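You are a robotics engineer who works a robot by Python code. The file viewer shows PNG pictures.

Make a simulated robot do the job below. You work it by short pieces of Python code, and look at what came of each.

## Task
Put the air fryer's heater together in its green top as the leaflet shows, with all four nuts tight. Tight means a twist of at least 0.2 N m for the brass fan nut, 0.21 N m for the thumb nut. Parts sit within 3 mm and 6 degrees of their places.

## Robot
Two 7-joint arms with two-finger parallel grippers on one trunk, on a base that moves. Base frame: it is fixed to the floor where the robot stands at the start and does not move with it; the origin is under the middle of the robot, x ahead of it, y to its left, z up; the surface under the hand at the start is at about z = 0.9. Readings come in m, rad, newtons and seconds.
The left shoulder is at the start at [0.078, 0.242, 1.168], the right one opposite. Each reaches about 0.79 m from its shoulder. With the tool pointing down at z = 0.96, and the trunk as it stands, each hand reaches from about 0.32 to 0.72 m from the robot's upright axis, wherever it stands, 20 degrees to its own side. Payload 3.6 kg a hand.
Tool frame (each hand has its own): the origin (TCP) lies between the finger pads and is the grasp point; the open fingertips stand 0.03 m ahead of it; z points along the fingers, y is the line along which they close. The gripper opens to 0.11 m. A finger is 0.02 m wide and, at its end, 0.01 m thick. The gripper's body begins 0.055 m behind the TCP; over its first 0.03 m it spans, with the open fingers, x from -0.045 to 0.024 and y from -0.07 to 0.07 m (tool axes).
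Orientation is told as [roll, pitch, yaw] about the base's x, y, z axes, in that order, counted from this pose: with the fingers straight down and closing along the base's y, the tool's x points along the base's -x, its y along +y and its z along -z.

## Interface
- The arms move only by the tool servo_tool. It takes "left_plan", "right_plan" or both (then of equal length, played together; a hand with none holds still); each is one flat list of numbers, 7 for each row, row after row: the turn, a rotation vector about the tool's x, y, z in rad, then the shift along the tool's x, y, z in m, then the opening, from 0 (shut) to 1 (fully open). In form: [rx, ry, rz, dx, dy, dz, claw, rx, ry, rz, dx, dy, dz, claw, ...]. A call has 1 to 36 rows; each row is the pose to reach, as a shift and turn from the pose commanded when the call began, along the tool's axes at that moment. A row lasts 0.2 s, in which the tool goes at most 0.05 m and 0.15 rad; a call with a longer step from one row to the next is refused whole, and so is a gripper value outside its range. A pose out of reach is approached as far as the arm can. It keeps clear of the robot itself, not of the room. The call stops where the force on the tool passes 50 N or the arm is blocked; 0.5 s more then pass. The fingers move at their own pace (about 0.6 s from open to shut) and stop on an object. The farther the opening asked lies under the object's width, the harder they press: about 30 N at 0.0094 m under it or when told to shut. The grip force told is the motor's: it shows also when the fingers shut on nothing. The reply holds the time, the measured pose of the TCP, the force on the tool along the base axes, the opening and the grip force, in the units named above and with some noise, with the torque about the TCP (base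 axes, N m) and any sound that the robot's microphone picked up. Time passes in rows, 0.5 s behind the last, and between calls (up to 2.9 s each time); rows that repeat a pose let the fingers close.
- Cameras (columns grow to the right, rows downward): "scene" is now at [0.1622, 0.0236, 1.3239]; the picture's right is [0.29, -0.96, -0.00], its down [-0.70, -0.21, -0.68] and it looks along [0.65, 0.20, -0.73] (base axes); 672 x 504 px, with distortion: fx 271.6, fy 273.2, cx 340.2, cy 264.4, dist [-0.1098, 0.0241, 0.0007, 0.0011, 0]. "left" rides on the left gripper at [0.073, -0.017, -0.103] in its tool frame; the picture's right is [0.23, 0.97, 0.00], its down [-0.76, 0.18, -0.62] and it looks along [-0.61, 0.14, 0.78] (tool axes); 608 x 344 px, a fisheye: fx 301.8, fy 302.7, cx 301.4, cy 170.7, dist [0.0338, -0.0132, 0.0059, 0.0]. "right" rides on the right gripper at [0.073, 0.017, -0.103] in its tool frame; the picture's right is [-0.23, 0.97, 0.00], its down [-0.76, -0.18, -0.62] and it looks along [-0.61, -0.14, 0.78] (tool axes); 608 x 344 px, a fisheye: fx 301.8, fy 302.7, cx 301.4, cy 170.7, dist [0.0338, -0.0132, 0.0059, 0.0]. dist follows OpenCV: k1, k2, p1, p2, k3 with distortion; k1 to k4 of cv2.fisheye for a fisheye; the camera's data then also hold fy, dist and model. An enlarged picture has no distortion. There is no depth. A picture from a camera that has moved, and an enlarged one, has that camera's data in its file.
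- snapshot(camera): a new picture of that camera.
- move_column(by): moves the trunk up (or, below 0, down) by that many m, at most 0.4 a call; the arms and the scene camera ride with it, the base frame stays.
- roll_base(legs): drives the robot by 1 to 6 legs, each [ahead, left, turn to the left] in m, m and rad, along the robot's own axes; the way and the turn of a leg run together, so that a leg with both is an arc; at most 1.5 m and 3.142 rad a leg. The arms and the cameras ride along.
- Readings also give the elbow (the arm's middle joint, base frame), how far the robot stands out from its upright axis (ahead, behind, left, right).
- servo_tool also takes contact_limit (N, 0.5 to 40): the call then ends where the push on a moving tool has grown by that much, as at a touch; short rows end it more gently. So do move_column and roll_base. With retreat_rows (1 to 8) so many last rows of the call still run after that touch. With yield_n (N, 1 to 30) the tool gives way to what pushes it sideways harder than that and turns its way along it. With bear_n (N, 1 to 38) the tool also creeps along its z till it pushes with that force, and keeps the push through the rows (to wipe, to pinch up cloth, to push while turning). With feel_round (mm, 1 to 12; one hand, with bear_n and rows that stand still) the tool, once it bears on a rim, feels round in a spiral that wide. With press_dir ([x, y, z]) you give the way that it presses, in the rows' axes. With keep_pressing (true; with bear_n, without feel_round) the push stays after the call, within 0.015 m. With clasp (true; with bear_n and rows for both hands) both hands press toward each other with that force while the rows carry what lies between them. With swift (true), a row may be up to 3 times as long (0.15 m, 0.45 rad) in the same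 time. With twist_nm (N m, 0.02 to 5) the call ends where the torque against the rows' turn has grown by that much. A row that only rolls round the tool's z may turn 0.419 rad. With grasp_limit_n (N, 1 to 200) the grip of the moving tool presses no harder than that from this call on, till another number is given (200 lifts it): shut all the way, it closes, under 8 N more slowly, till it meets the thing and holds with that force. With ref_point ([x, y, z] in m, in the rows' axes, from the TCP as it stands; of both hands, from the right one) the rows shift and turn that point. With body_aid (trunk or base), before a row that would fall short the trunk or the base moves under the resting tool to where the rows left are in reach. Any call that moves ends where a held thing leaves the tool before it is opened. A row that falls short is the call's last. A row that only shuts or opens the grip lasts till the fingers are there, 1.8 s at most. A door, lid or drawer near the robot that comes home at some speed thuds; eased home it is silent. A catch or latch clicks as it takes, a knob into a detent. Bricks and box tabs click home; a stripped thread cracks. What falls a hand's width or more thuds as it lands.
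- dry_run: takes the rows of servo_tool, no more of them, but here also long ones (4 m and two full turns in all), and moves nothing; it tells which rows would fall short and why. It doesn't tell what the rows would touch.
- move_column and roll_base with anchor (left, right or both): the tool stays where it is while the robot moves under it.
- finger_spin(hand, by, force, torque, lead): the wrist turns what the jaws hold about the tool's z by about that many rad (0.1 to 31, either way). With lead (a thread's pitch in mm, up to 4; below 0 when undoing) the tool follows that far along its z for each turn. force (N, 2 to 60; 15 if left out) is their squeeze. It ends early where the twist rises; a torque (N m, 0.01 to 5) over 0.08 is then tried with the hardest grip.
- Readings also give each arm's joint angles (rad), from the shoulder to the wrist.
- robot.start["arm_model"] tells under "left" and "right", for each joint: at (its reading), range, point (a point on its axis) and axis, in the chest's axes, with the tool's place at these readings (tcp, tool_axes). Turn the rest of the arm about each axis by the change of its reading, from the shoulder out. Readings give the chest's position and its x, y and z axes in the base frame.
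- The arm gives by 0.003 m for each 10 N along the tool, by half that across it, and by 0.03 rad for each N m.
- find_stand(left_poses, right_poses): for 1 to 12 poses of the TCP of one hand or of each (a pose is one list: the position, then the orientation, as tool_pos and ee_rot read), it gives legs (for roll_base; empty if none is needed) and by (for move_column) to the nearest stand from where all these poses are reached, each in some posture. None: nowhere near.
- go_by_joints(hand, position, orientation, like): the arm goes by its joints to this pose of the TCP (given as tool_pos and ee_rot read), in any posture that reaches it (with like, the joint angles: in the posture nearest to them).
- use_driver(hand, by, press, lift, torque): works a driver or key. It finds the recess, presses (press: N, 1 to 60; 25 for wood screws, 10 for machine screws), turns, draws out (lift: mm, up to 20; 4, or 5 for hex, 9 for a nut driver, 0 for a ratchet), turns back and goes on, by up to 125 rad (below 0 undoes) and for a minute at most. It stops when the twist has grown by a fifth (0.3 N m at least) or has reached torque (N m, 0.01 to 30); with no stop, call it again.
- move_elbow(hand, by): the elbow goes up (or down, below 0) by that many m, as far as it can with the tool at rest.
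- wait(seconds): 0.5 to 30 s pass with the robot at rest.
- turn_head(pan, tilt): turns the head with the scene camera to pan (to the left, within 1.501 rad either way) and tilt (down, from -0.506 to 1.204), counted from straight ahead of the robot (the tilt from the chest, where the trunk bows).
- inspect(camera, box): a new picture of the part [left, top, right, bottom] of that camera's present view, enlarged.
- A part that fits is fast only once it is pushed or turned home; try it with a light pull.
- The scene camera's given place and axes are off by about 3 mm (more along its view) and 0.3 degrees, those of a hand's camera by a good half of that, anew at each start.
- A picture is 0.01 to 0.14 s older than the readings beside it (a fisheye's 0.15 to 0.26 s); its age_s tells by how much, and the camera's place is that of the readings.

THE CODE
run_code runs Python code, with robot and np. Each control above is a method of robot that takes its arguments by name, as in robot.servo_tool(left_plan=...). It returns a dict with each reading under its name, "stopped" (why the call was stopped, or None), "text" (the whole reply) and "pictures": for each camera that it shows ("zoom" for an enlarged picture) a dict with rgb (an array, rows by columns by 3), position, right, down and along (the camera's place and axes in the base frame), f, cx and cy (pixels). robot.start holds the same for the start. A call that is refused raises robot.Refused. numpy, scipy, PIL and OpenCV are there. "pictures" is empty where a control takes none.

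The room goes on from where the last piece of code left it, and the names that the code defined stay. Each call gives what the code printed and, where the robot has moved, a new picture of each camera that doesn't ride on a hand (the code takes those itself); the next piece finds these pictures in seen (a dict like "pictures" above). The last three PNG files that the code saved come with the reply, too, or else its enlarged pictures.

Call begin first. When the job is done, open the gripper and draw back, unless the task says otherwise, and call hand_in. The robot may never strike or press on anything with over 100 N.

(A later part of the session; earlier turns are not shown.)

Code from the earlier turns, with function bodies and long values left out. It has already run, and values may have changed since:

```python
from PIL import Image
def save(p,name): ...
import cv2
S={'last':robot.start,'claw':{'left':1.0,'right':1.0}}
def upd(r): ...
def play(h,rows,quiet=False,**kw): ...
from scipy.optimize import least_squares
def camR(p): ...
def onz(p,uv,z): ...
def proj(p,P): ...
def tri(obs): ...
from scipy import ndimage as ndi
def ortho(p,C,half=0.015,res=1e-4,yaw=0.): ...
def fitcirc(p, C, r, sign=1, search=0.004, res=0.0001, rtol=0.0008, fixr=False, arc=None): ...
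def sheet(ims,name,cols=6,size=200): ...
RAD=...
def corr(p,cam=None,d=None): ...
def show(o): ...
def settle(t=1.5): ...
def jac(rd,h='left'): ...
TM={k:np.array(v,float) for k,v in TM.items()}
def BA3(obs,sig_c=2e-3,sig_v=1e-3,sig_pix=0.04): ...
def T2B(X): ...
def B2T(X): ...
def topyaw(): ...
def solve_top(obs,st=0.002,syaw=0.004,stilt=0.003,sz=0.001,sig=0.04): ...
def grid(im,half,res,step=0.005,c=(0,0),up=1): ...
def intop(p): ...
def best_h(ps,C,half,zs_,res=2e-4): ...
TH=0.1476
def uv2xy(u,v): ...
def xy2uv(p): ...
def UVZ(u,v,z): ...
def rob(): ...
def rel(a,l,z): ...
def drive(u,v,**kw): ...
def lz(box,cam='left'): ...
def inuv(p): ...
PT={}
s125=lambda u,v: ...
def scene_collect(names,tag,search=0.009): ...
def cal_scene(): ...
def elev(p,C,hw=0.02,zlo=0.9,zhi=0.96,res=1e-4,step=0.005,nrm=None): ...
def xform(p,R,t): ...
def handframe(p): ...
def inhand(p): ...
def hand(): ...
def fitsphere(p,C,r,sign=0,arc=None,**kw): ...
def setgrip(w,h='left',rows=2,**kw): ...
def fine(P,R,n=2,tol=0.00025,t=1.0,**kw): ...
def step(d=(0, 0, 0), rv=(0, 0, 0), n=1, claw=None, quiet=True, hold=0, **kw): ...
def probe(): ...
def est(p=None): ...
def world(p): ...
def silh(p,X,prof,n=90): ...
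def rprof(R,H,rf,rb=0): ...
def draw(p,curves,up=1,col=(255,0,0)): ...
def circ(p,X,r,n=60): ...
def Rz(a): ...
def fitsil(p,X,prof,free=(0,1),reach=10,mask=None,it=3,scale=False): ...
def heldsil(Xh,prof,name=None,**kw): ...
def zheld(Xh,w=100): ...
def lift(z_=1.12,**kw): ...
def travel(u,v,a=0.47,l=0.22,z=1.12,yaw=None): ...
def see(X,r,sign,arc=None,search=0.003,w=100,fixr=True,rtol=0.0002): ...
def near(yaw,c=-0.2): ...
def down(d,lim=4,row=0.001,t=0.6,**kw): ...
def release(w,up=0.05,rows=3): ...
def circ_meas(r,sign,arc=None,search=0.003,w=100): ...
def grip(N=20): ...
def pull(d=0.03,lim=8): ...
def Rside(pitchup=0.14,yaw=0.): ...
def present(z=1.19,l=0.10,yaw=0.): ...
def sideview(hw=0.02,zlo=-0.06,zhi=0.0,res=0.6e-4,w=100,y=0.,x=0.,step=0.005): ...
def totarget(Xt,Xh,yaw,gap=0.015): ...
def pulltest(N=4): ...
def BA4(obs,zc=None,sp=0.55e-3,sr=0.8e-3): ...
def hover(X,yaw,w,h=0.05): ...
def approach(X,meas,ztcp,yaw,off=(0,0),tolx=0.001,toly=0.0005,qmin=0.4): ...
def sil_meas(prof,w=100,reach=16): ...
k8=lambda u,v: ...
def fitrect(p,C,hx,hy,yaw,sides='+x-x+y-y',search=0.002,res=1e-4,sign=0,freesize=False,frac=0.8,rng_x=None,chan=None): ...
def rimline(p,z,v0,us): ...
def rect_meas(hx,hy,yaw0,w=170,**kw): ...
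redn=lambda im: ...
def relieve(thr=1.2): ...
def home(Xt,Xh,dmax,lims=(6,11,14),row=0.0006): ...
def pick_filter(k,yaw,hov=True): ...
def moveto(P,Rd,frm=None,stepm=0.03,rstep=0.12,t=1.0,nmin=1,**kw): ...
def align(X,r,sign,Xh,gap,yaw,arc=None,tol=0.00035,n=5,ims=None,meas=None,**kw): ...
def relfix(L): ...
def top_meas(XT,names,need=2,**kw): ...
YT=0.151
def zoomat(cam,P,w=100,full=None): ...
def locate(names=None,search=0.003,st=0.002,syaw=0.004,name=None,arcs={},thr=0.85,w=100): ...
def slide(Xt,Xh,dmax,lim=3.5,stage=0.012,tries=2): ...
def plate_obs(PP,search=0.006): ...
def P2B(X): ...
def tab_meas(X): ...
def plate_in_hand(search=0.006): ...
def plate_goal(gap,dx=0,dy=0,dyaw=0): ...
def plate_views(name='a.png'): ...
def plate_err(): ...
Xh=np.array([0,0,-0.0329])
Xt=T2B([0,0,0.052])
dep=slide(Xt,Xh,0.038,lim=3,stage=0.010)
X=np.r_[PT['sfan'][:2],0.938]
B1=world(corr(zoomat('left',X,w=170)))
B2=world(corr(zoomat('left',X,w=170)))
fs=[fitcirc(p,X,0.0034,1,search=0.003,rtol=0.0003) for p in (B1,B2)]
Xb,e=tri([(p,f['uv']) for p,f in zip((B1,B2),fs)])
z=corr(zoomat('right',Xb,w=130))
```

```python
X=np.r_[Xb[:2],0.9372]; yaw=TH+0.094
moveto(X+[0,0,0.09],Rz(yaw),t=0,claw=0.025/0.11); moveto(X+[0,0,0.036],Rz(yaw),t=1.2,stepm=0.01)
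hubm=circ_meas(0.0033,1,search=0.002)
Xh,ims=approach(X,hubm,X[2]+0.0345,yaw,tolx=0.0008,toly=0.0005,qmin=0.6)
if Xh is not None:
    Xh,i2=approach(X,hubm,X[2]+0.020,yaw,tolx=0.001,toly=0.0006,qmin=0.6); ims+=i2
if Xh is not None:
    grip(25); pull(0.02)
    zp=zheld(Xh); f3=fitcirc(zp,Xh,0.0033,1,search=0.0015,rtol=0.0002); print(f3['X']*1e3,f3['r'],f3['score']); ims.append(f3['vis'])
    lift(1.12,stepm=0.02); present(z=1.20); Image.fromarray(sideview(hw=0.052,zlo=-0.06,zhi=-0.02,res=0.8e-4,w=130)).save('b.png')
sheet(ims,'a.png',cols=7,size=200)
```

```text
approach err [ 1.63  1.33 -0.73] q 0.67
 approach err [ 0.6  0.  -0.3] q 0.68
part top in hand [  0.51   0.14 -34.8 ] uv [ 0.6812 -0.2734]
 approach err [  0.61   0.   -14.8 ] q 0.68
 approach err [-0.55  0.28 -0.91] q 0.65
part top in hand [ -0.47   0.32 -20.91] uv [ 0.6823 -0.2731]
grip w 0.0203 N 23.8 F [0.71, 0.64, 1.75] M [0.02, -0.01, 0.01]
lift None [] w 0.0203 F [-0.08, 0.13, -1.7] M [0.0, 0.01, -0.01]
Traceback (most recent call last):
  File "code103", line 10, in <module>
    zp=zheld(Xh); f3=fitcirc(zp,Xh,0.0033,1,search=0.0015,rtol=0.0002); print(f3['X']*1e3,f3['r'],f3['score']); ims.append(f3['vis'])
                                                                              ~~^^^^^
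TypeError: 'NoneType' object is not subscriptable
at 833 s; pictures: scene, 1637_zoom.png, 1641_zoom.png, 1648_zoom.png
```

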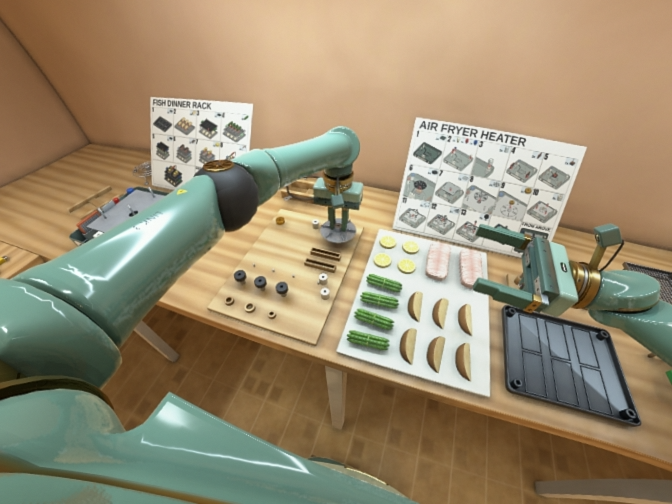

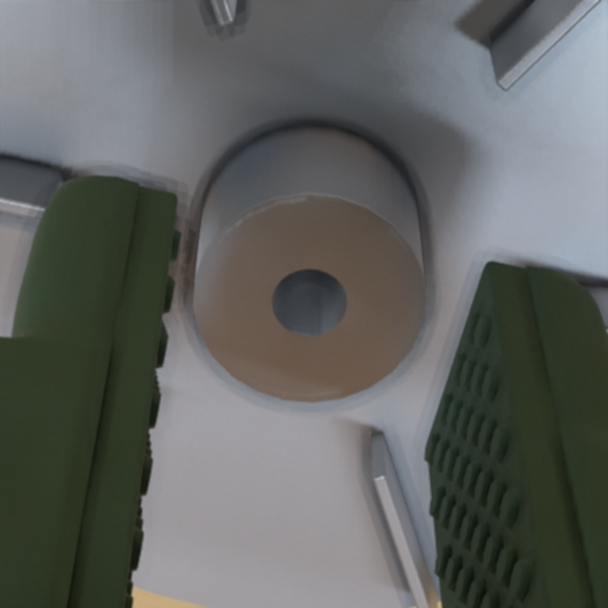

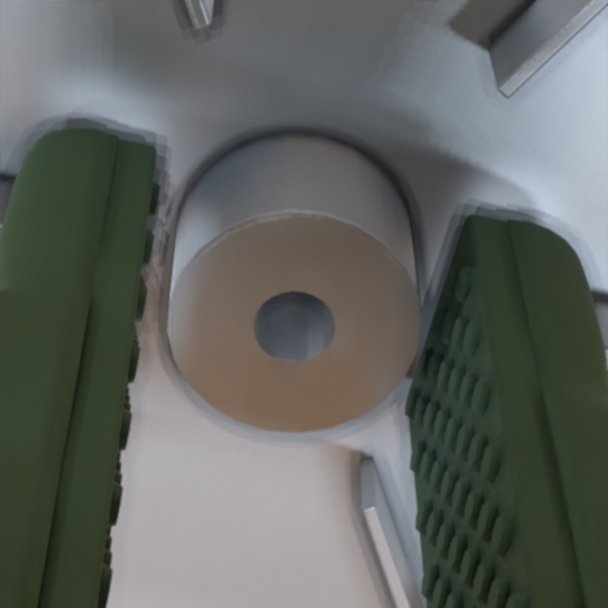

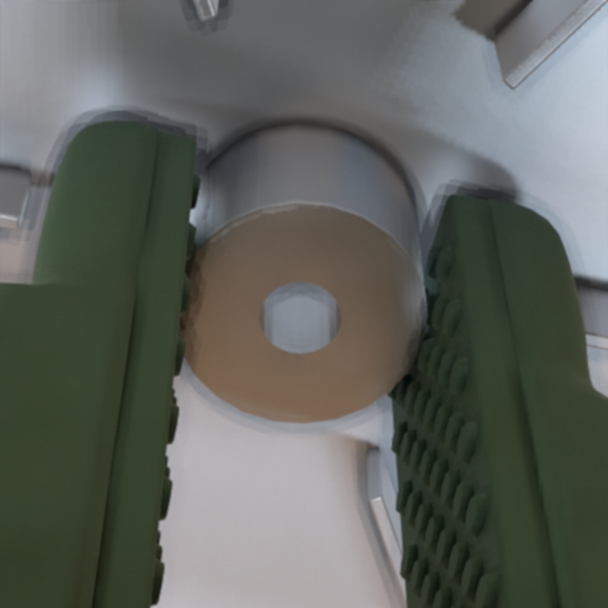

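```python
def fitcirc(p,C,r,sign=1,search=0.004,res=1e-4,rtol=0.0008,fixr=False,arc=None):
    C=np.array(C,float); half=r+search+0.003; im=ortho(p,C,half,res); n=im.shape[0]//2
    g=im.astype(float); g=g.mean(2,keepdims=True) if sign else g
    g=ndi.gaussian_filter(g,(1.5,1.5,0)); gy,gx=np.gradient(g,axis=(0,1))
    red=(lambda d:d[...,0]*sign) if sign else (lambda d:np.sqrt((d**2).mean(-1)))
    th=np.linspace(0,2*np.pi,72,endpoint=False)
    if arc is not None: th=th[arc(np.stack([-np.sin(th),-np.cos(th)],1))]
    s=int(search/res); best=None
    cc=np.arange(-s,s+1,2); cy,cx=np.meshgrid(cc+n,cc+n,indexing='ij')
    for rr in np.arange(r-rtol,r+rtol+1e-9,2e-4)/res:
        sc=0
        for t in th:
            yy=np.round(cy+rr*np.sin(t)).astype(int);xx=np.round(cx+rr*np.cos(t)).astype(int)
            sc=sc+np.tanh(red(gx[yy,xx]*np.cos(t)+gy[yy,xx]*np.sin(t))/4)
        k=np.unravel_index(np.argmax(sc),sc.shape)
        if best is None or sc[k]>best[0]: best=(sc[k],cx[k],cy[k],rr)
    q=np.array(best[1:],float); mc=lambda G,yy,xx:np.stack([ndi.map_coordinates(G[...,c],[yy,xx],order=1) for c in range(G.shape[2])],-1)
    sres=None
    for it in range(2):
        pts=[];dr=np.arange(-4,4.01,0.25)
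        for t in th:
            xx=q[0]+(q[2]+dr)*np.cos(t);yy=q[1]+(q[2]+dr)*np.sin(t)
            d=red(mc(gx,yy,xx)*np.cos(t)+mc(gy,yy,xx)*np.sin(t)); k=np.argmax(d)
            if 0<k<len(dr)-1 and d[k]>0.8:
                w=np.clip(d-0.6*d[k],0,None); pts.append(((xx*w).sum()/w.sum(),(yy*w).sum()/w.sum()))
        pts=np.array(pts)
        if len(pts)<8: sres=None; break
        sres=least_squares(lambda q:np.hypot(pts[:,0]-q[0],pts[:,1]-q[1])-(r/res if fixr else q[2]),q,loss='soft_l1',f_scale=0.5); q=sres.x
        if fixr:q[2]=r/res
    X=np.array([C[0]-(q[1]-n)*res,C[1]-(q[0]-n)*res,C[2]])
    vis=im.copy(); cv2.circle(vis,(int(q[0]*16),int(q[1]*16)),int(q[2]*16),(255,0,0),1,cv2.LINE_AA,4)
    return dict(X=X,r=q[2]*res,uv=proj(p,X)[0],rms=np.sqrt(np.mean(sres.fun**2))*res if sres else 1,n=len(pts)/len(th),score=best[0]/len(th) if sres else 0.,vis=vis)
zp=zheld(Xh); f3=fitcirc(zp,Xh,0.0033,0,search=0.0015,rtol=0.0002); print(f3['X']*1e3,f3['r'],f3['score']); Image.fromarray(f3['vis']).save('a.png')
lift(1.12,stepm=0.02); present(z=1.20); Image.fromarray(sideview(hw=0.052,zlo=-0.06,zhi=-0.02,res=0.8e-4,w=130)).save('b.png')
```

```text
[  0.1713225    0.14132712 -20.90845584] 0.0034025439505347872 0.7794134795030788
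at 838 s; pictures: scene, a.png, b.png
```

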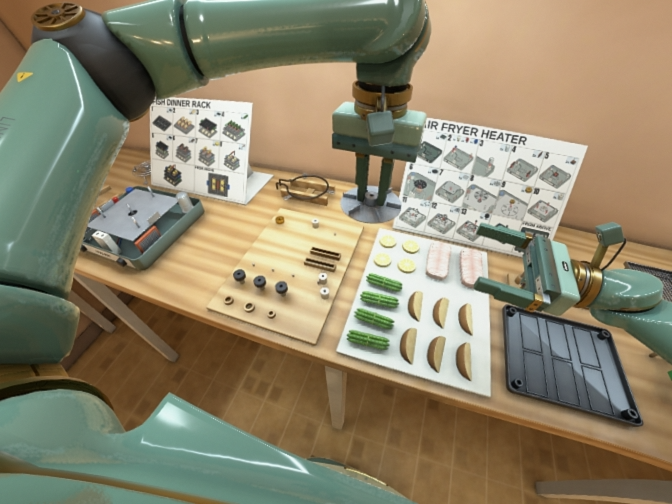

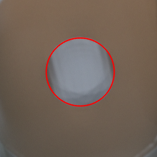

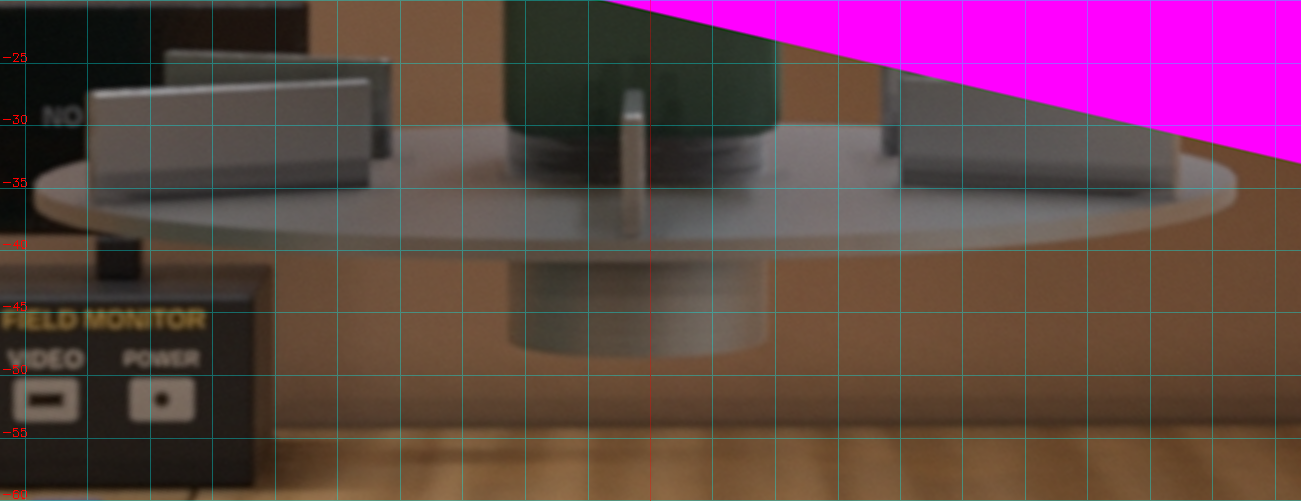

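```python
travel(0.03,0.10,yaw=TH,z=1.14)
Xh=np.array([-0.0004,-0.0001,-0.0473]); Xt=T2B(TM['shaft'])
RAD['tipL']=RAD['tipR']=RAD['tipB']=RAD['shaft']=(0.002,0)
totarget(Xt,Xh,YT,gap=0.008)
ims=[]; f=align(Xt,0,0,Xh,0.003,YT,meas=top_meas(TM['shaft'],['tipL','tipR'],thr=0.6,search=0.002),ims=ims,n=4)
sheet(ims+S['lims'],'a.png',cols=5,size=300)
sheet([sideview(hw=0.052,zlo=-0.09,zhi=-0.015,res=1e-4,w=110)],'b.png',cols=1,size=1041)
```

```text
drive -> [0.0368 0.1005] 0.134 stands out [0.528, 0.314, 0.513, 0.545]
left pos [0.4539, 0.3832, 1.1387] rot [0.003, -0.001, 0.137] F [-0.6, 0.5, -1.6] M [0.0, -0.03, -0.03] w 0.0203 gf 23.6
locate ['tipL', 'tipR'] t [0.4837 0.39   0.9483] shift mm [ 0.57 -0.74 -0.22] sdz 0.11 tilt/yaw mrad [ 0.  -0.  -1.4] maxres 0.00
 align err mm [ 1.24  1.14 -7.32] score 1.00 tilt [ 1. -1.  2.]
locate ['tipL', 'tipR'] t [0.4842 0.3909 0.9487] shift mm [1.12 0.19 0.22] sdz 0.10 tilt/yaw mrad [ 0.   0.1 -1.1] maxres 0.00
 align err mm [-0.21 -0.6   0.36] score 1.00 tilt [ 2. -1.  3.]
locate ['tipL', 'tipR'] t [0.4835 0.3906 0.948 ] shift mm [ 0.42 -0.07 -0.51] sdz 0.10 tilt/yaw mrad [ 0.  -0.  -1.5] maxres 0.00
 align err mm [-0.17  0.63  0.51] score 1.00 tilt [ 2. -0.  3.]
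locate ['tipL', 'tipR'] t [0.4834 0.3906 0.9487] shift mm [ 0.33 -0.12  0.19] sdz 0.10 tilt/yaw mrad [ 0.   0.  -1.2] maxres 0.00
 align err mm [-0.45 -0.33  0.55] score 1.00 tilt [ 2. -0.  3.]
locate ['tipL', 'tipR'] t [0.4842 0.3907 0.949 ] shift mm [1.07 0.02 0.47] sdz 0.10 tilt/yaw mrad [ 0.   0.1 -1.2] maxres 0.00
 align err mm [ 0.71 -0.51  0.53] score 1.00 tilt [1. 0. 3.]
at 855 s; pictures: scene, a.png, b.png
```

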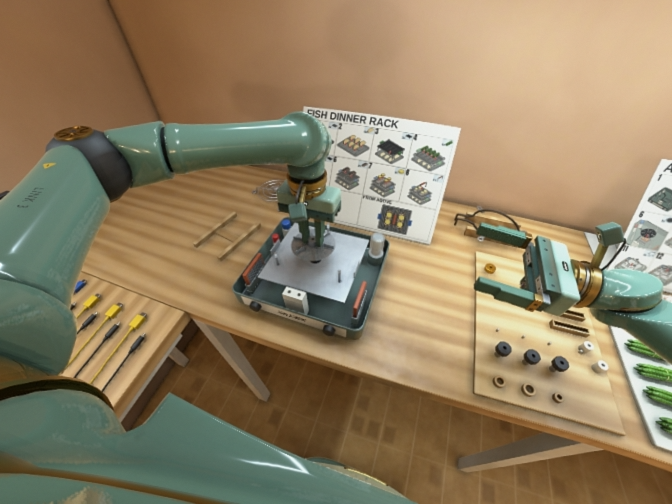

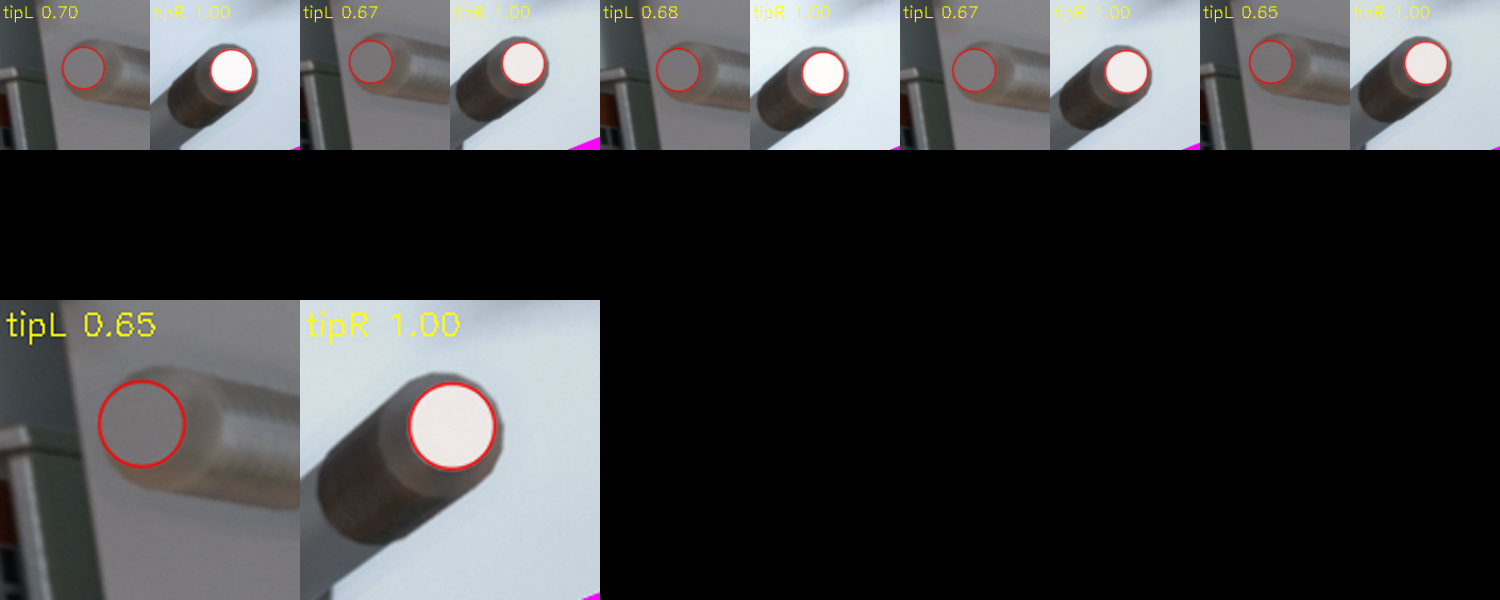

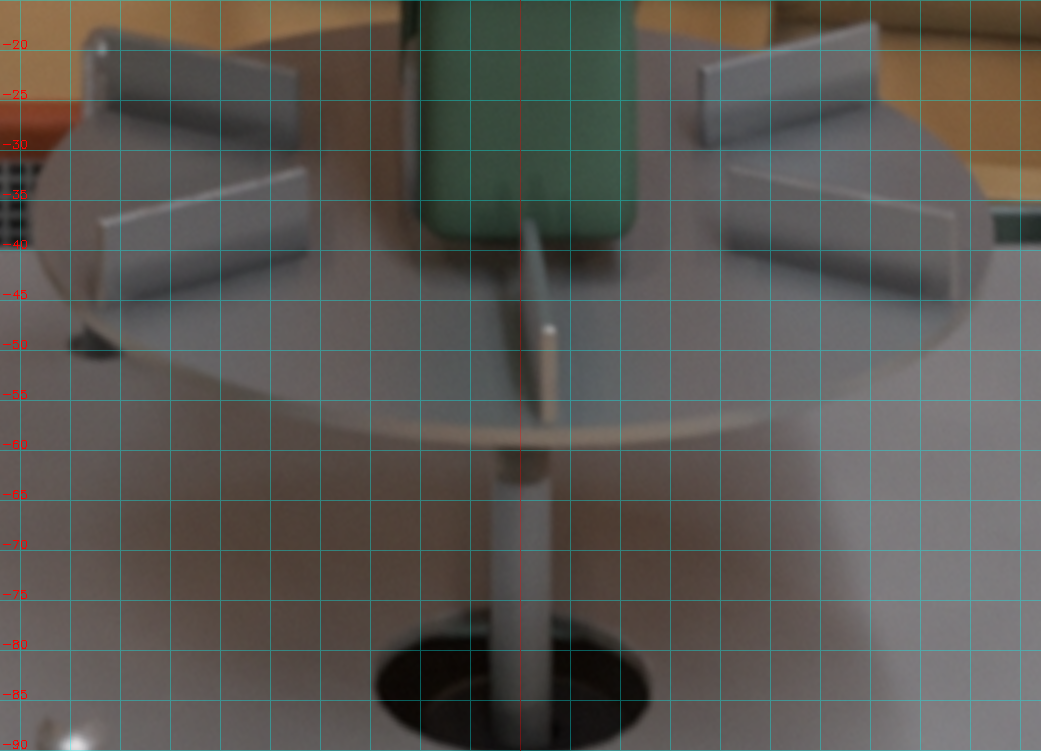

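```python
step([0.0006,-0.0003,0]); settle(0.8)
L=locate(['tipL','tipR'],thr=0.6,search=0.002); Rh,th=L['frm']; print(((L['t']+L['R']@TM['shaft']-th)@Rh-Xh)*1e3)
dep=slide(Xt,Xh,0.0373,stage=0.010)
sheet([sideview(hw=0.052,zlo=-0.07,zhi=0.01,res=1.3e-4,w=110),zoomat('scene',Xt-[0,0,0.02],w=80)['rgb']],'b.png',cols=2,size=801)
```

```text
locate ['tipL', 'tipR'] t [0.4838 0.3901 0.9484] shift mm [ 0.73 -0.65 -0.06] sdz 0.10 tilt/yaw mrad [ 0.   0.  -1.2] maxres 0.00
[ 0.12526636 -0.4884668  -2.30529975]
down: stop= None [] | z 1.0351 F [-0.09, -0.2, -2.21] M [-0.04, -0.01, 0.04] w 0.0203
 depth 0.0076
down: stop= stopped in row 5 (left hand): the force on the tool changed by as much as was asked; the commanded pose now lies on the row's line, as far along as the tool got [] | z 1.0321 F [0.58, 0.98, -1.27] M [0.03, 0.01, -0.03] w 0.0203
 depth 0.0106
down: stop= stopped in row 4 (left hand): the force on the tool changed by as much as was asked; the commanded pose now lies on the row's line, as far along as the tool got [] | z 1.0314 F [0.06, -0.28, -1.75] M [0.02, 0.0, 0.0] w 0.0203
 depth 0.0113
at 864 s; pictures: scene, b.png
```

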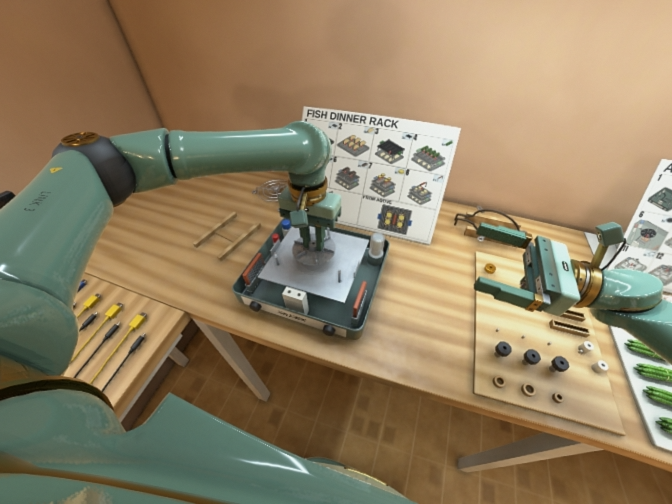

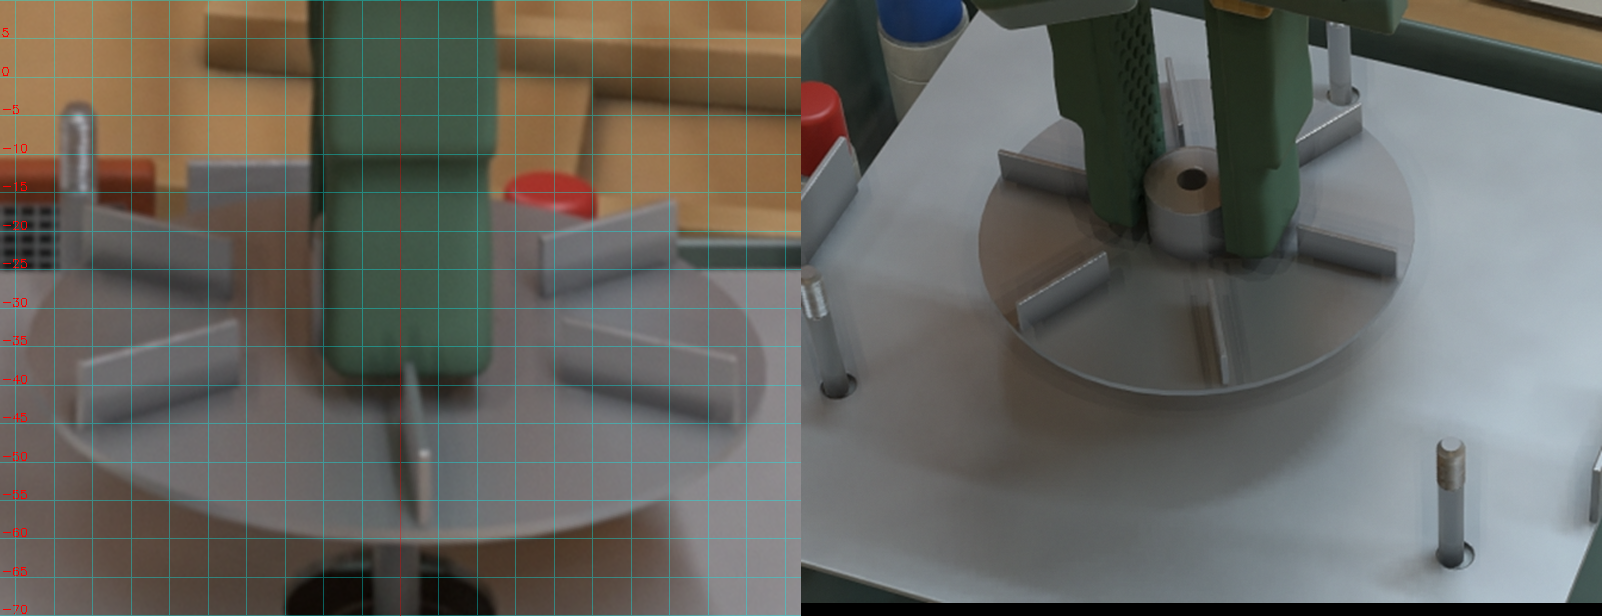

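```python
r=down(0.008,lim=6,row=0.0005); dep=Xt[2]-(est()[1][2]+Xh[2]); print(dep,r['left_contact_force'])
if dep<0.014:
    rows=[[0,0,0,0,0,0,0.0]]*4
    r=play('left',rows,bear_n=6,feel_round=1.5); settle(0.6); dep=Xt[2]-(est()[1][2]+Xh[2]); print(dep)
sheet([sideview(hw=0.052,zlo=-0.07,zhi=0.01,res=1.3e-4,w=110),zoomat('scene',Xt-[0,0,0.02],w=80)['rgb']],'b.png',cols=2,size=801)
```

```text
down: stop= None [] | z 1.024 F [-0.14, -0.03, -1.93] M [0.01, -0.02, -0.01] w 0.0203
0.018727246045776025 [0.0, 0.2, -2.2]
at 868 s; pictures: scene, b.png
```

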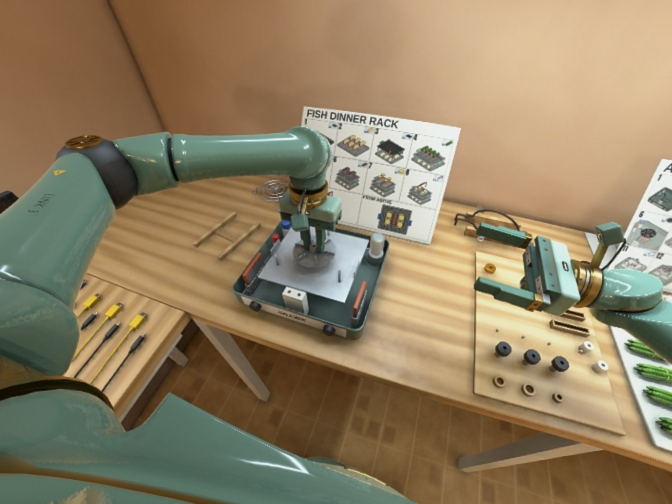

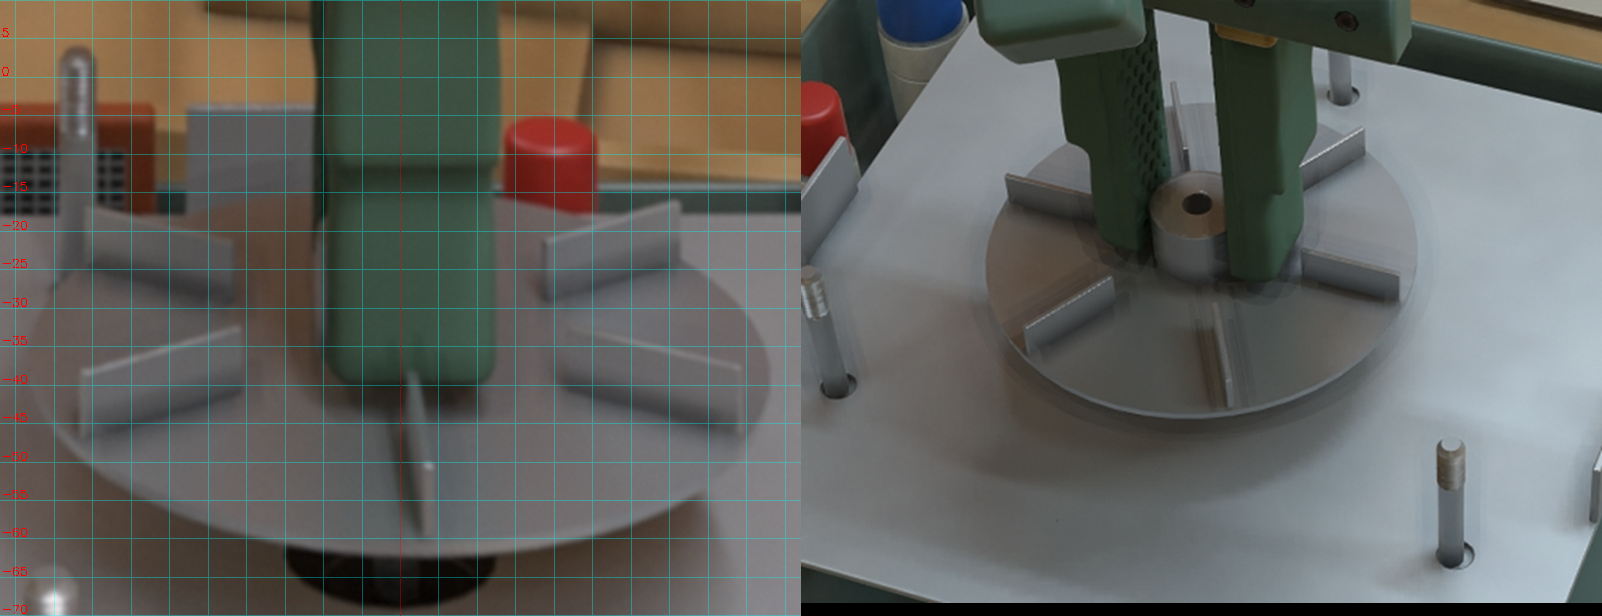

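```python
dep=slide(Xt,Xh,0.0373,lim=6,stage=0.010)
if dep>0.034:
    release(0.025,up=0.05); moveto(T2B([-0.05,0,0.16]),Rz(YT),t=1.5,claw=1.0)
    L=locate(['tipL','tipR','tipB','tL','tR'],thr=0.6,search=0.002)
    fa=see(T2B(TM['shaft']),0.002,0,fixr=False); pa=xform(fa['pic'],L['R'],L['t']); print('shaft',onz(pa,fa['uv'],0.0469)*1e3)
    z=corr(zoomat('right',Xt-[0,0,0.01],w=100)); a=elev(z,Xt,0.02,0.96,1.005,0.6e-4,step=0.005)
    sheet([a,fa['pic']['rgb'],zoomat('scene',Xt-[0,0,0.01],w=50)['rgb']],'b.png',cols=3,size=560)
```

```text
down: stop= None [] | z 1.0142 F [0.77, -0.03, -1.49] M [0.04, -0.04, 0.02] w 0.0203
 depth 0.0285
down: stop= None [] | z 1.0052 F [0.88, -0.52, 1.17] M [0.02, 0.06, 0.02] w 0.0203
 depth 0.0375
down: stop= stopped in row 5 (left hand): the force on the tool changed by as much as was asked; the commanded pose now lies on the row's line, as far along as the tool got [] | z 1.0058 F [-0.08, 0.21, -1.08] M [0.01, -0.02, 0.0] w 0.0203
 depth 0.0369
released None 0.0255 []
locate ['tipL', 'tipR'] t [0.484  0.3909 0.9489] shift mm [0.9  0.15 0.44] sdz 0.12 tilt/yaw mrad [-0.   0.1  0.2] maxres 0.00
shaft [ 0.27270416  0.43397848 46.9       ]
at 882 s; pictures: scene, b.png
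```

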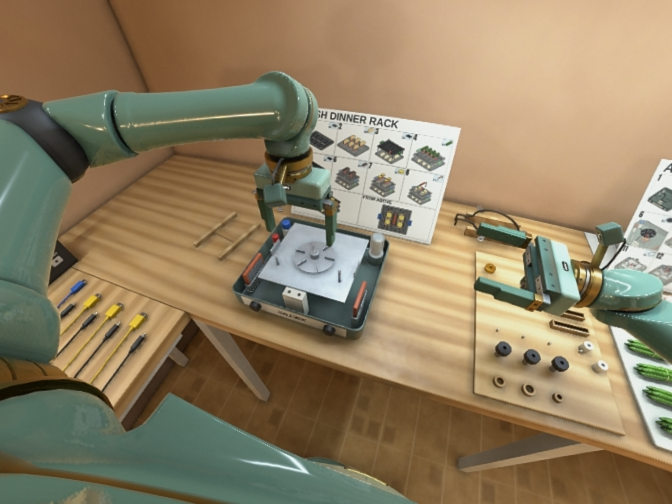

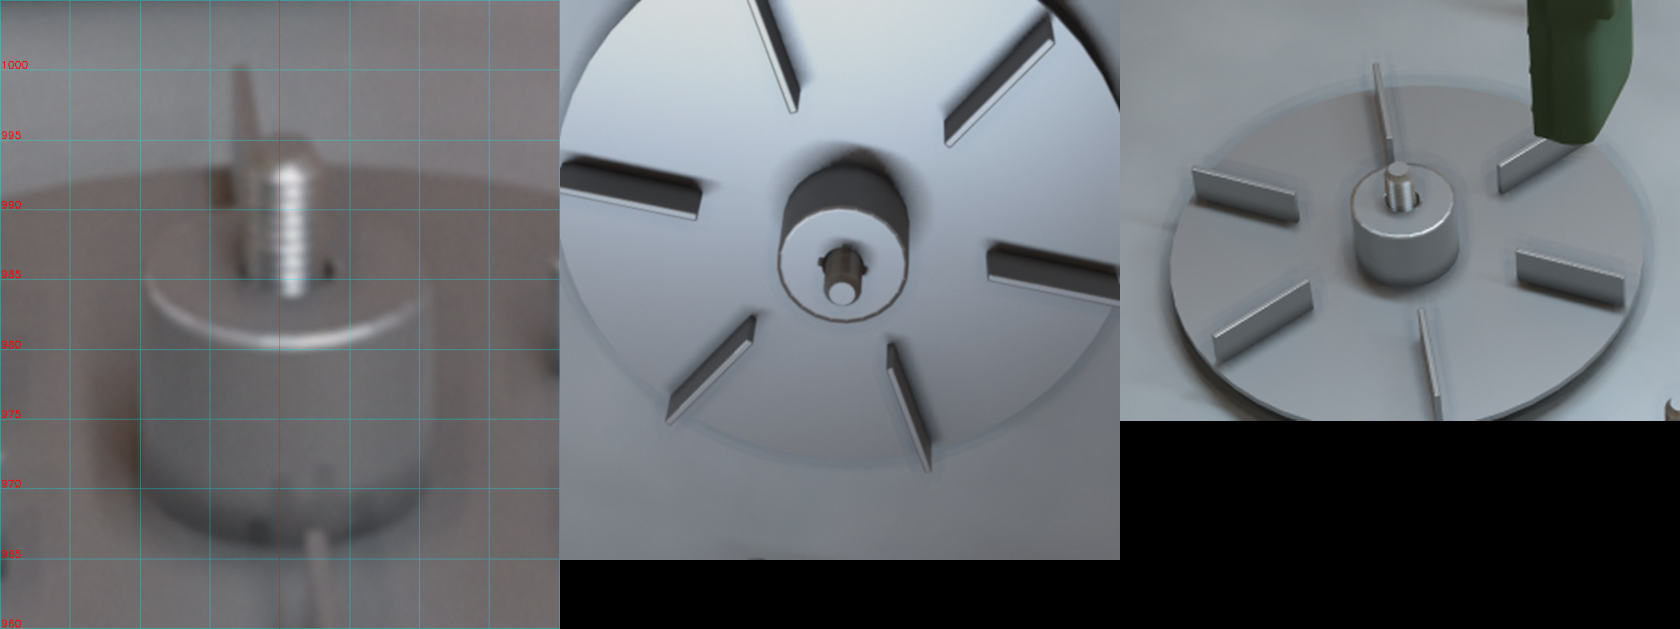

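```python
TM['shaft']=np.array([0.0003,0.0004,0.0469])
travel(0.065,-0.27,yaw=TH,z=1.13)
X=np.r_[PT['brass'][:2],0.9235]
hover(X,TH,0.042,h=0.05)
def polyfit(p,X,R,N,search=0.002,res=1e-4,arc=None,sign=0):
    # regular N-gon of circumradius R: centre and the angle of a flat's normal
    X=np.array(X,float); half=R+search+0.003; im=ortho(p,X,half,res); n=im.shape[0]//2
    g=ndi.gaussian_filter(im.astype(float),(1.3,1.3,0)); gy,gx=np.gradient(g,axis=(0,1))
    th=np.linspace(0,2*np.pi,180,endpoint=False)
    if arc is not None: th=th[arc(np.stack([np.cos(th),np.sin(th)],1))]
    def rad(t,a,R): return R*np.cos(np.pi/N)/np.cos((t-a+np.pi/N)%(2*np.pi/N)-np.pi/N)
    def samp(x,y,t):
        yy=n-x/res;xx=n-y/res
        d=np.stack([-ndi.map_coordinates(gy[...,c],[yy,xx],order=1)*np.cos(t)-ndi.map_coordinates(gx[...,c],[yy,xx],order=1)*np.sin(t) for c in range(3)],-1)
        return np.sqrt((d**2).mean(-1)) if not sign else d.mean(-1)*sign
    cc=np.arange(-search,search+1e-9,2e-4); CX,CY=np.meshgrid(cc,cc,indexing='ij'); best=None
    for a in np.linspace(0,2*np.pi/N,10,endpoint=False):
        rr=rad(th,a,R); sc=np.tanh(samp(CX[...,None]+rr*np.cos(th),CY[...,None]+rr*np.sin(th),th)/4).mean(-1); k=np.unravel_index(sc.argmax(),sc.shape)
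        if best is None or sc[k]>best[0]: best=(sc[k],CX[k],CY[k],a)
    q=np.array([best[1],best[2],best[3],R])
    for it in range(2):
        dr=np.arange(-5e-4,5.01e-4,2.5e-5); rr=rad(th,q[2],q[3])[:,None]+dr; xs=q[0]+rr*np.cos(th)[:,None]; ys=q[1]+rr*np.sin(th)[:,None]
        m=samp(xs,ys,th[:,None]); k=m.argmax(1); ok=(k>0)&(k<len(dr)-1)&(m.max(1)>0.8); i=np.arange(len(th)); P=np.c_[xs[i,k],ys[i,k]][ok]
        s=least_squares(lambda q:np.r_[(np.hypot(P[:,0]-q[0],P[:,1]-q[1])-rad(np.arctan2(P[:,1]-q[1],P[:,0]-q[0]),q[2],q[3]))/1e-4,(q[3]-R)/1e-4],q,loss='cauchy',x_scale=[1e-3,1e-3,.1,1e-3]); q=s.x
    Xo=X+[q[0],q[1],0]; V=np.array([[n-(q[1]+q[3]*np.sin(t))/res,n-(q[0]+q[3]*np.cos(t))/res] for t in q[2]+np.pi/N+np.arange(N)*2*np.pi/N]); vis=im.copy(); cv2.polylines(vis,[np.round(V*16).astype(np.int32)],True,(255,0,0),1,cv2.LINE_AA,4)
    return dict(X=Xo,a=q[2]%(2*np.pi/N),R=q[3],score=float(best[0]),vis=vis,uv=proj(p,Xo)[0])
def poly_meas(R,N,**kw):
    def m(X):
        z=corr(zoomat('left',X,w=110)); f=polyfit(world(z),X,R,N,**kw); f['frm']=est(z); f['q']=f['score']; return f
    return m
def flat_yaw(a,N,ref):
    y=a-np.pi/2; st=2*np.pi/N; return y+np.round((ref-y)/st)*st
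f=poly_meas(0.0132,12,search=0.003)(X); yaw=flat_yaw(f['a'],12,TH); print(xy2uv(f['X']),f['a'],f['R'],f['q'],yaw-TH)
sheet([f['vis'],zoomat('left',X)['rgb']],'a.png',cols=2,size=500)
```

```text
drive -> [ 0.0632 -0.2806] 0.138 stands out [0.528, 0.307, 0.513, 0.545]
left pos [0.5404, 0.0184, 1.13] rot [0.001, -0.003, 0.154] F [-0.1, 0.3, 0.5] M [0.0, 0.0, 0.01] w 0.11 gf 0.1
[ 0.68885692 -0.09073721] 0.2276058022605604 0.013457454254735893 0.6833381499055889 0.08000580226056048
at 890 s; pictures: scene, a.png
```

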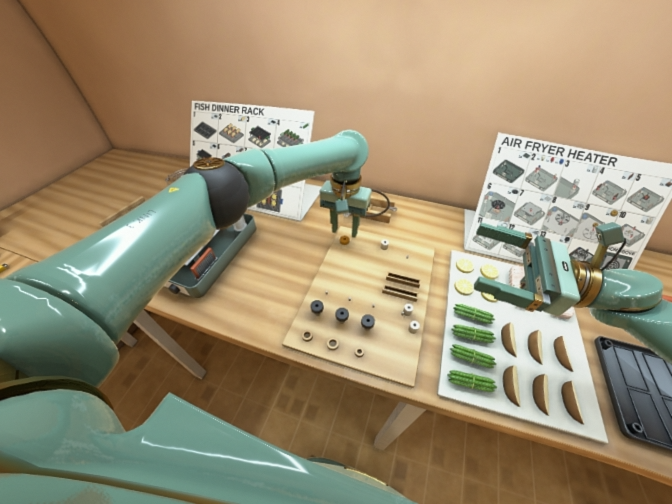

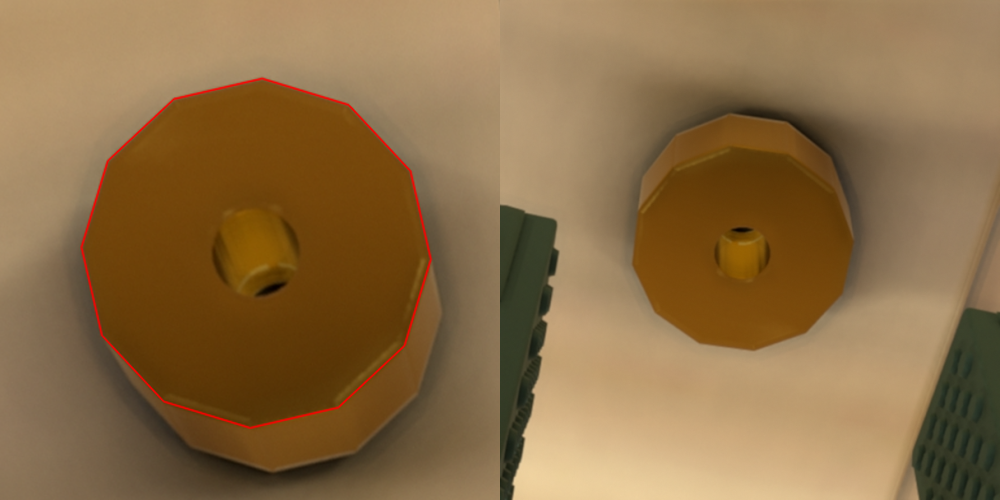

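```python
X=np.r_[f['X'][:2],0.924]
moveto(X+[0,0,0.045],Rz(yaw),t=1,claw=0.036/0.11)
Xh,ims=approach(X,poly_meas(0.0134,12,arc=lambda e:np.abs(e@[np.cos(yaw),np.sin(yaw)])>0.35),0.9455,yaw,tolx=0.0005,toly=0.0006,qmin=0.5)
if Xh is not None:
    grip(25); pull(0.02)
    zp=zheld(Xh); f3=polyfit(zp,Xh,0.0134,12,arc=lambda e:np.abs(e[:,0])>0.45); print(f3['X']*1e3,f3['R'],f3['a'],f3['score']); ims.append(f3['vis'])
    lift(1.12,stepm=0.02); present(z=1.19); Image.fromarray(sideview(hw=0.02,zlo=-0.045,zhi=-0.012,res=0.5e-4,w=100)).save('b.png')
sheet(ims,'a.png',cols=6,size=260)
```

```text
approach err [ -0.64   0.24 -24.46] q 0.79
 approach err [0.26 0.38 0.82] q 0.81
part top in hand [  0.28   0.42 -20.68] uv [ 0.6882 -0.0909]
grip w 0.0254 N 23.0 F [0.86, 0.39, 1.82] M [0.03, -0.05, 0.0]
lift None [] w 0.0254 F [0.12, -0.13, -0.32] M [0.01, 0.01, 0.0]
[ -0.51228918  -0.30687841 -20.67612116] 0.013361423802556152 0.00010039461884522503 0.9560483181900724
at 904 s; pictures: scene, b.png, a.png
```

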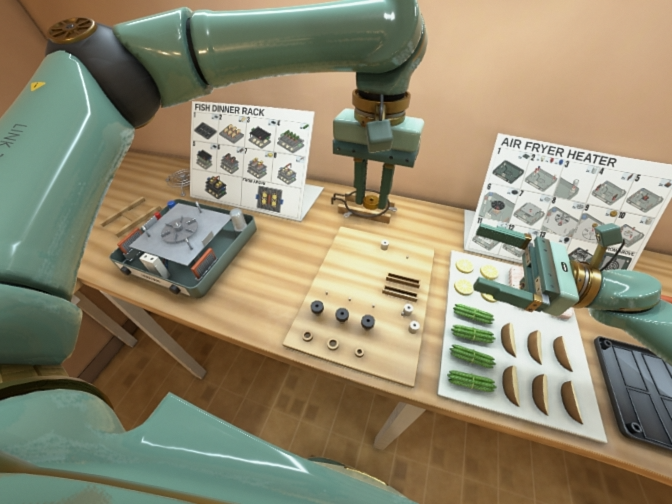

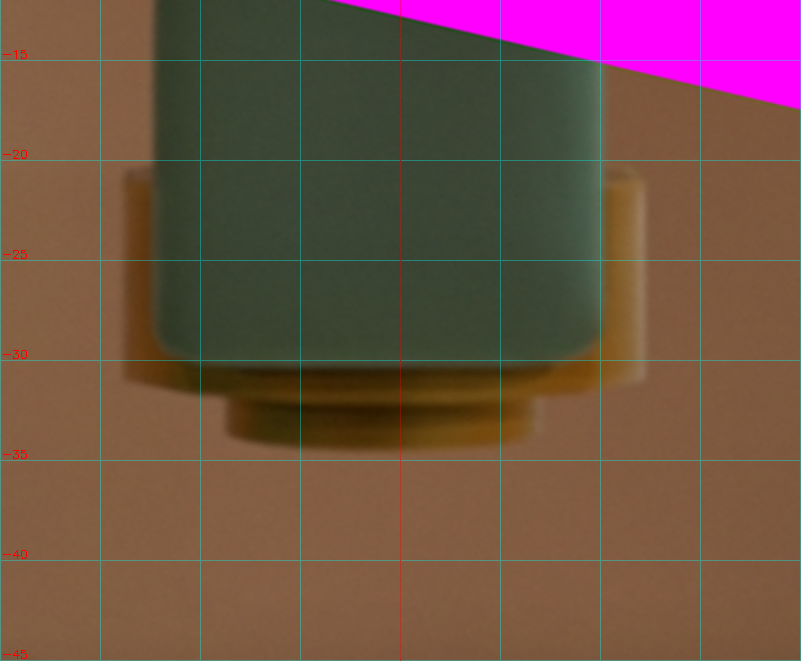

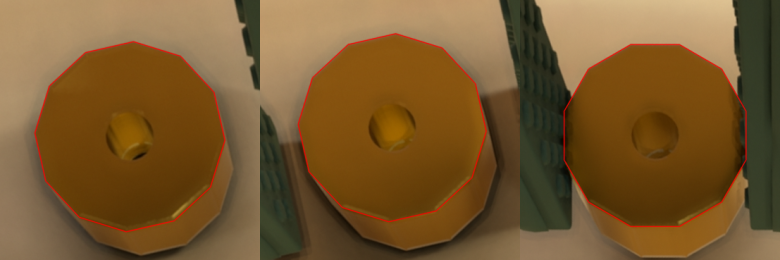

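```python
travel(0.03,0.10,yaw=TH,z=1.14)
Xh=np.array([0.00035,-0.00015,-0.0351]); Xt=T2B(TM['shaft'])
totarget(Xt,Xh,YT,gap=0.008)
ims=[]; f=align(Xt,0,0,Xh,0.003,YT,meas=top_meas(TM['shaft'],['tipL','tipR'],thr=0.6,search=0.002),ims=ims,n=5,tol=0.0004)
sheet(S['lims'],'a.png',cols=5,size=200)
sheet([sideview(hw=0.02,zlo=-0.06,zhi=-0.02,res=0.6e-4,w=100),zoomat('scene',Xt,w=45)['rgb']],'b.png',cols=2,size=667)
```

```text
drive -> [0.0277 0.102 ] 0.143 stands out [0.528, 0.315, 0.508, 0.546]
left pos [0.4483, 0.3857, 1.1405] rot [0.0, 0.0, 0.146] F [1.4, -0.5, -0.4] M [0.02, -0.04, -0.03] w 0.0254 gf 23.3
locate ['tipL', 'tipR'] t [0.4841 0.3908 0.9485] shift mm [1.   0.14 0.01] sdz 0.10 tilt/yaw mrad [ 0.   0.  -0.2] maxres 0.00
 align err mm [-0.01  1.17 -4.25] score 1.00 tilt [-4. -1.  5.]
locate ['tipL', 'tipR'] t [0.4835 0.3911 0.948 ] shift mm [ 0.37  0.37 -0.51] sdz 0.10 tilt/yaw mrad [ 0.  -0.  -0.6] maxres 0.00
 align err mm [ 0.29  0.21 -0.41] score 1.00 tilt [-4. -1.  5.]
at 915 s; pictures: scene, a.png, b.png
```

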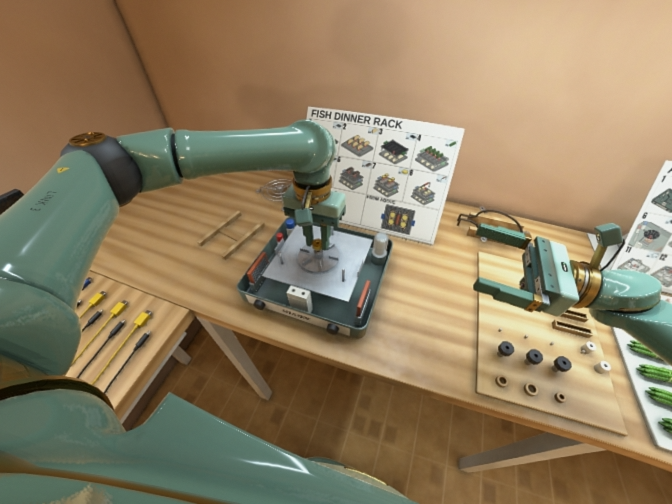

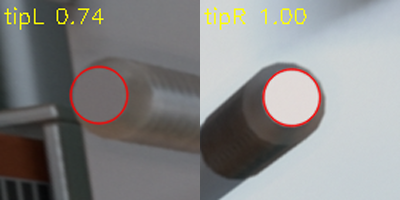

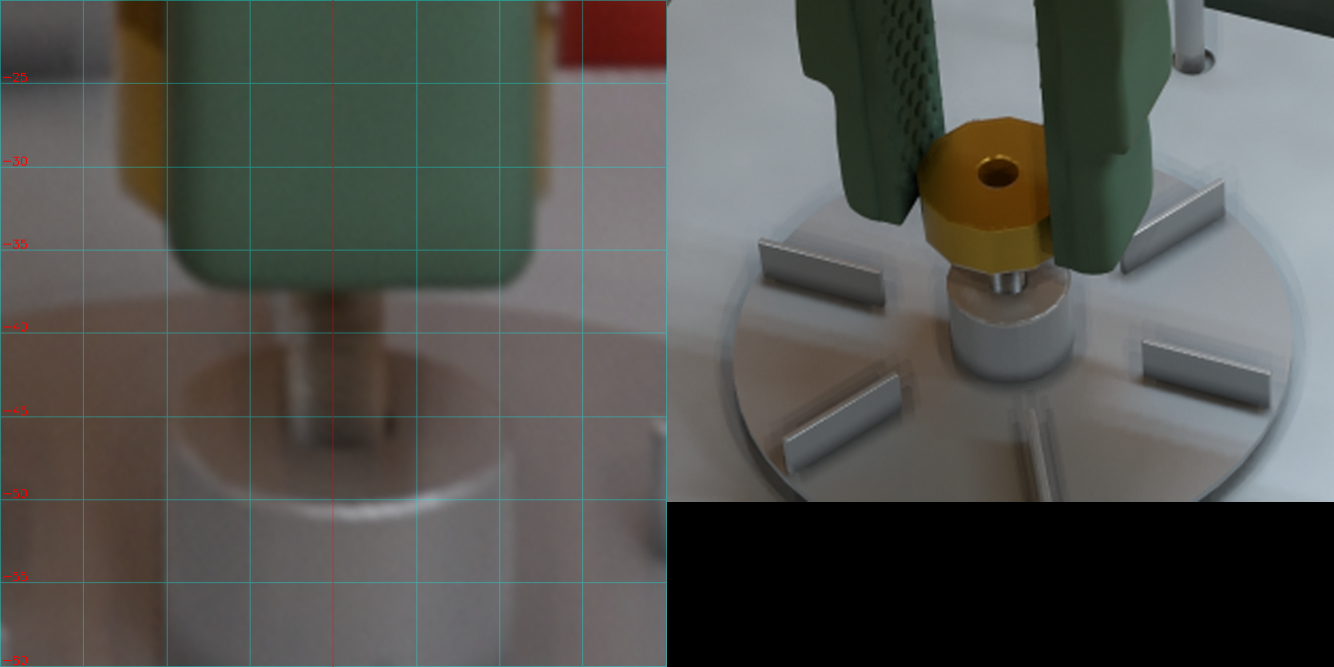

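```python
def nut_state():
    L=locate(['tipL','tipR'],thr=0.55,search=0.003)
    if L is None: return
    Rh,th=L['frm']; e=((L['t']+L['R']@TM['shaft']-th)@Rh-Xh)*1e3; print('shaft tip rel. to the nut mouth',e.round(2)); return e
r=down(0.012,lim=3,row=0.0004); nut_state()
r=down(0.004,lim=4,row=0.0003); nut_state()
sheet([sideview(hw=0.02,zlo=-0.06,zhi=-0.02,res=0.6e-4,w=100),zoomat('scene',Xt,w=45)['rgb']],'b.png',cols=2,size=667)
```

```text
down: stop= stopped in row 21 (left hand): the force on the tool changed by as much as was asked; the commanded pose now lies on the row's line, as far along as the tool got [] | z 1.0256 F [1.3, 1.32, -0.99] M [-0.08, 0.04, 0.04] w 0.0254
locate ['tipL', 'tipR'] t [0.484  0.3903 0.949 ] shift mm [ 0.87 -0.42  0.52] sdz 0.10 tilt/yaw mrad [ 0.1  0.1 -1.1] maxres 0.00
shaft tip rel. to the nut mouth [0.91 0.32 5.46]
down: stop= stopped in row 9 (left hand): the force on the tool changed by as much as was asked; the commanded pose now lies on the row's line, as far along as the tool got [] | z 1.0254 F [-0.5, -2.29, 0.96] M [-0.12, -0.03, -0.02] w 0.0254
locate ['tipL', 'tipR'] t [0.484  0.3902 0.9489] shift mm [ 0.86 -0.5   0.37] sdz 0.10 tilt/yaw mrad [ 0.   0.1 -0.9] maxres 0.00
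shaft tip rel. to the nut mouth [ 0.79 -0.17  5.49]
at 923 s; pictures: scene, b.png
```

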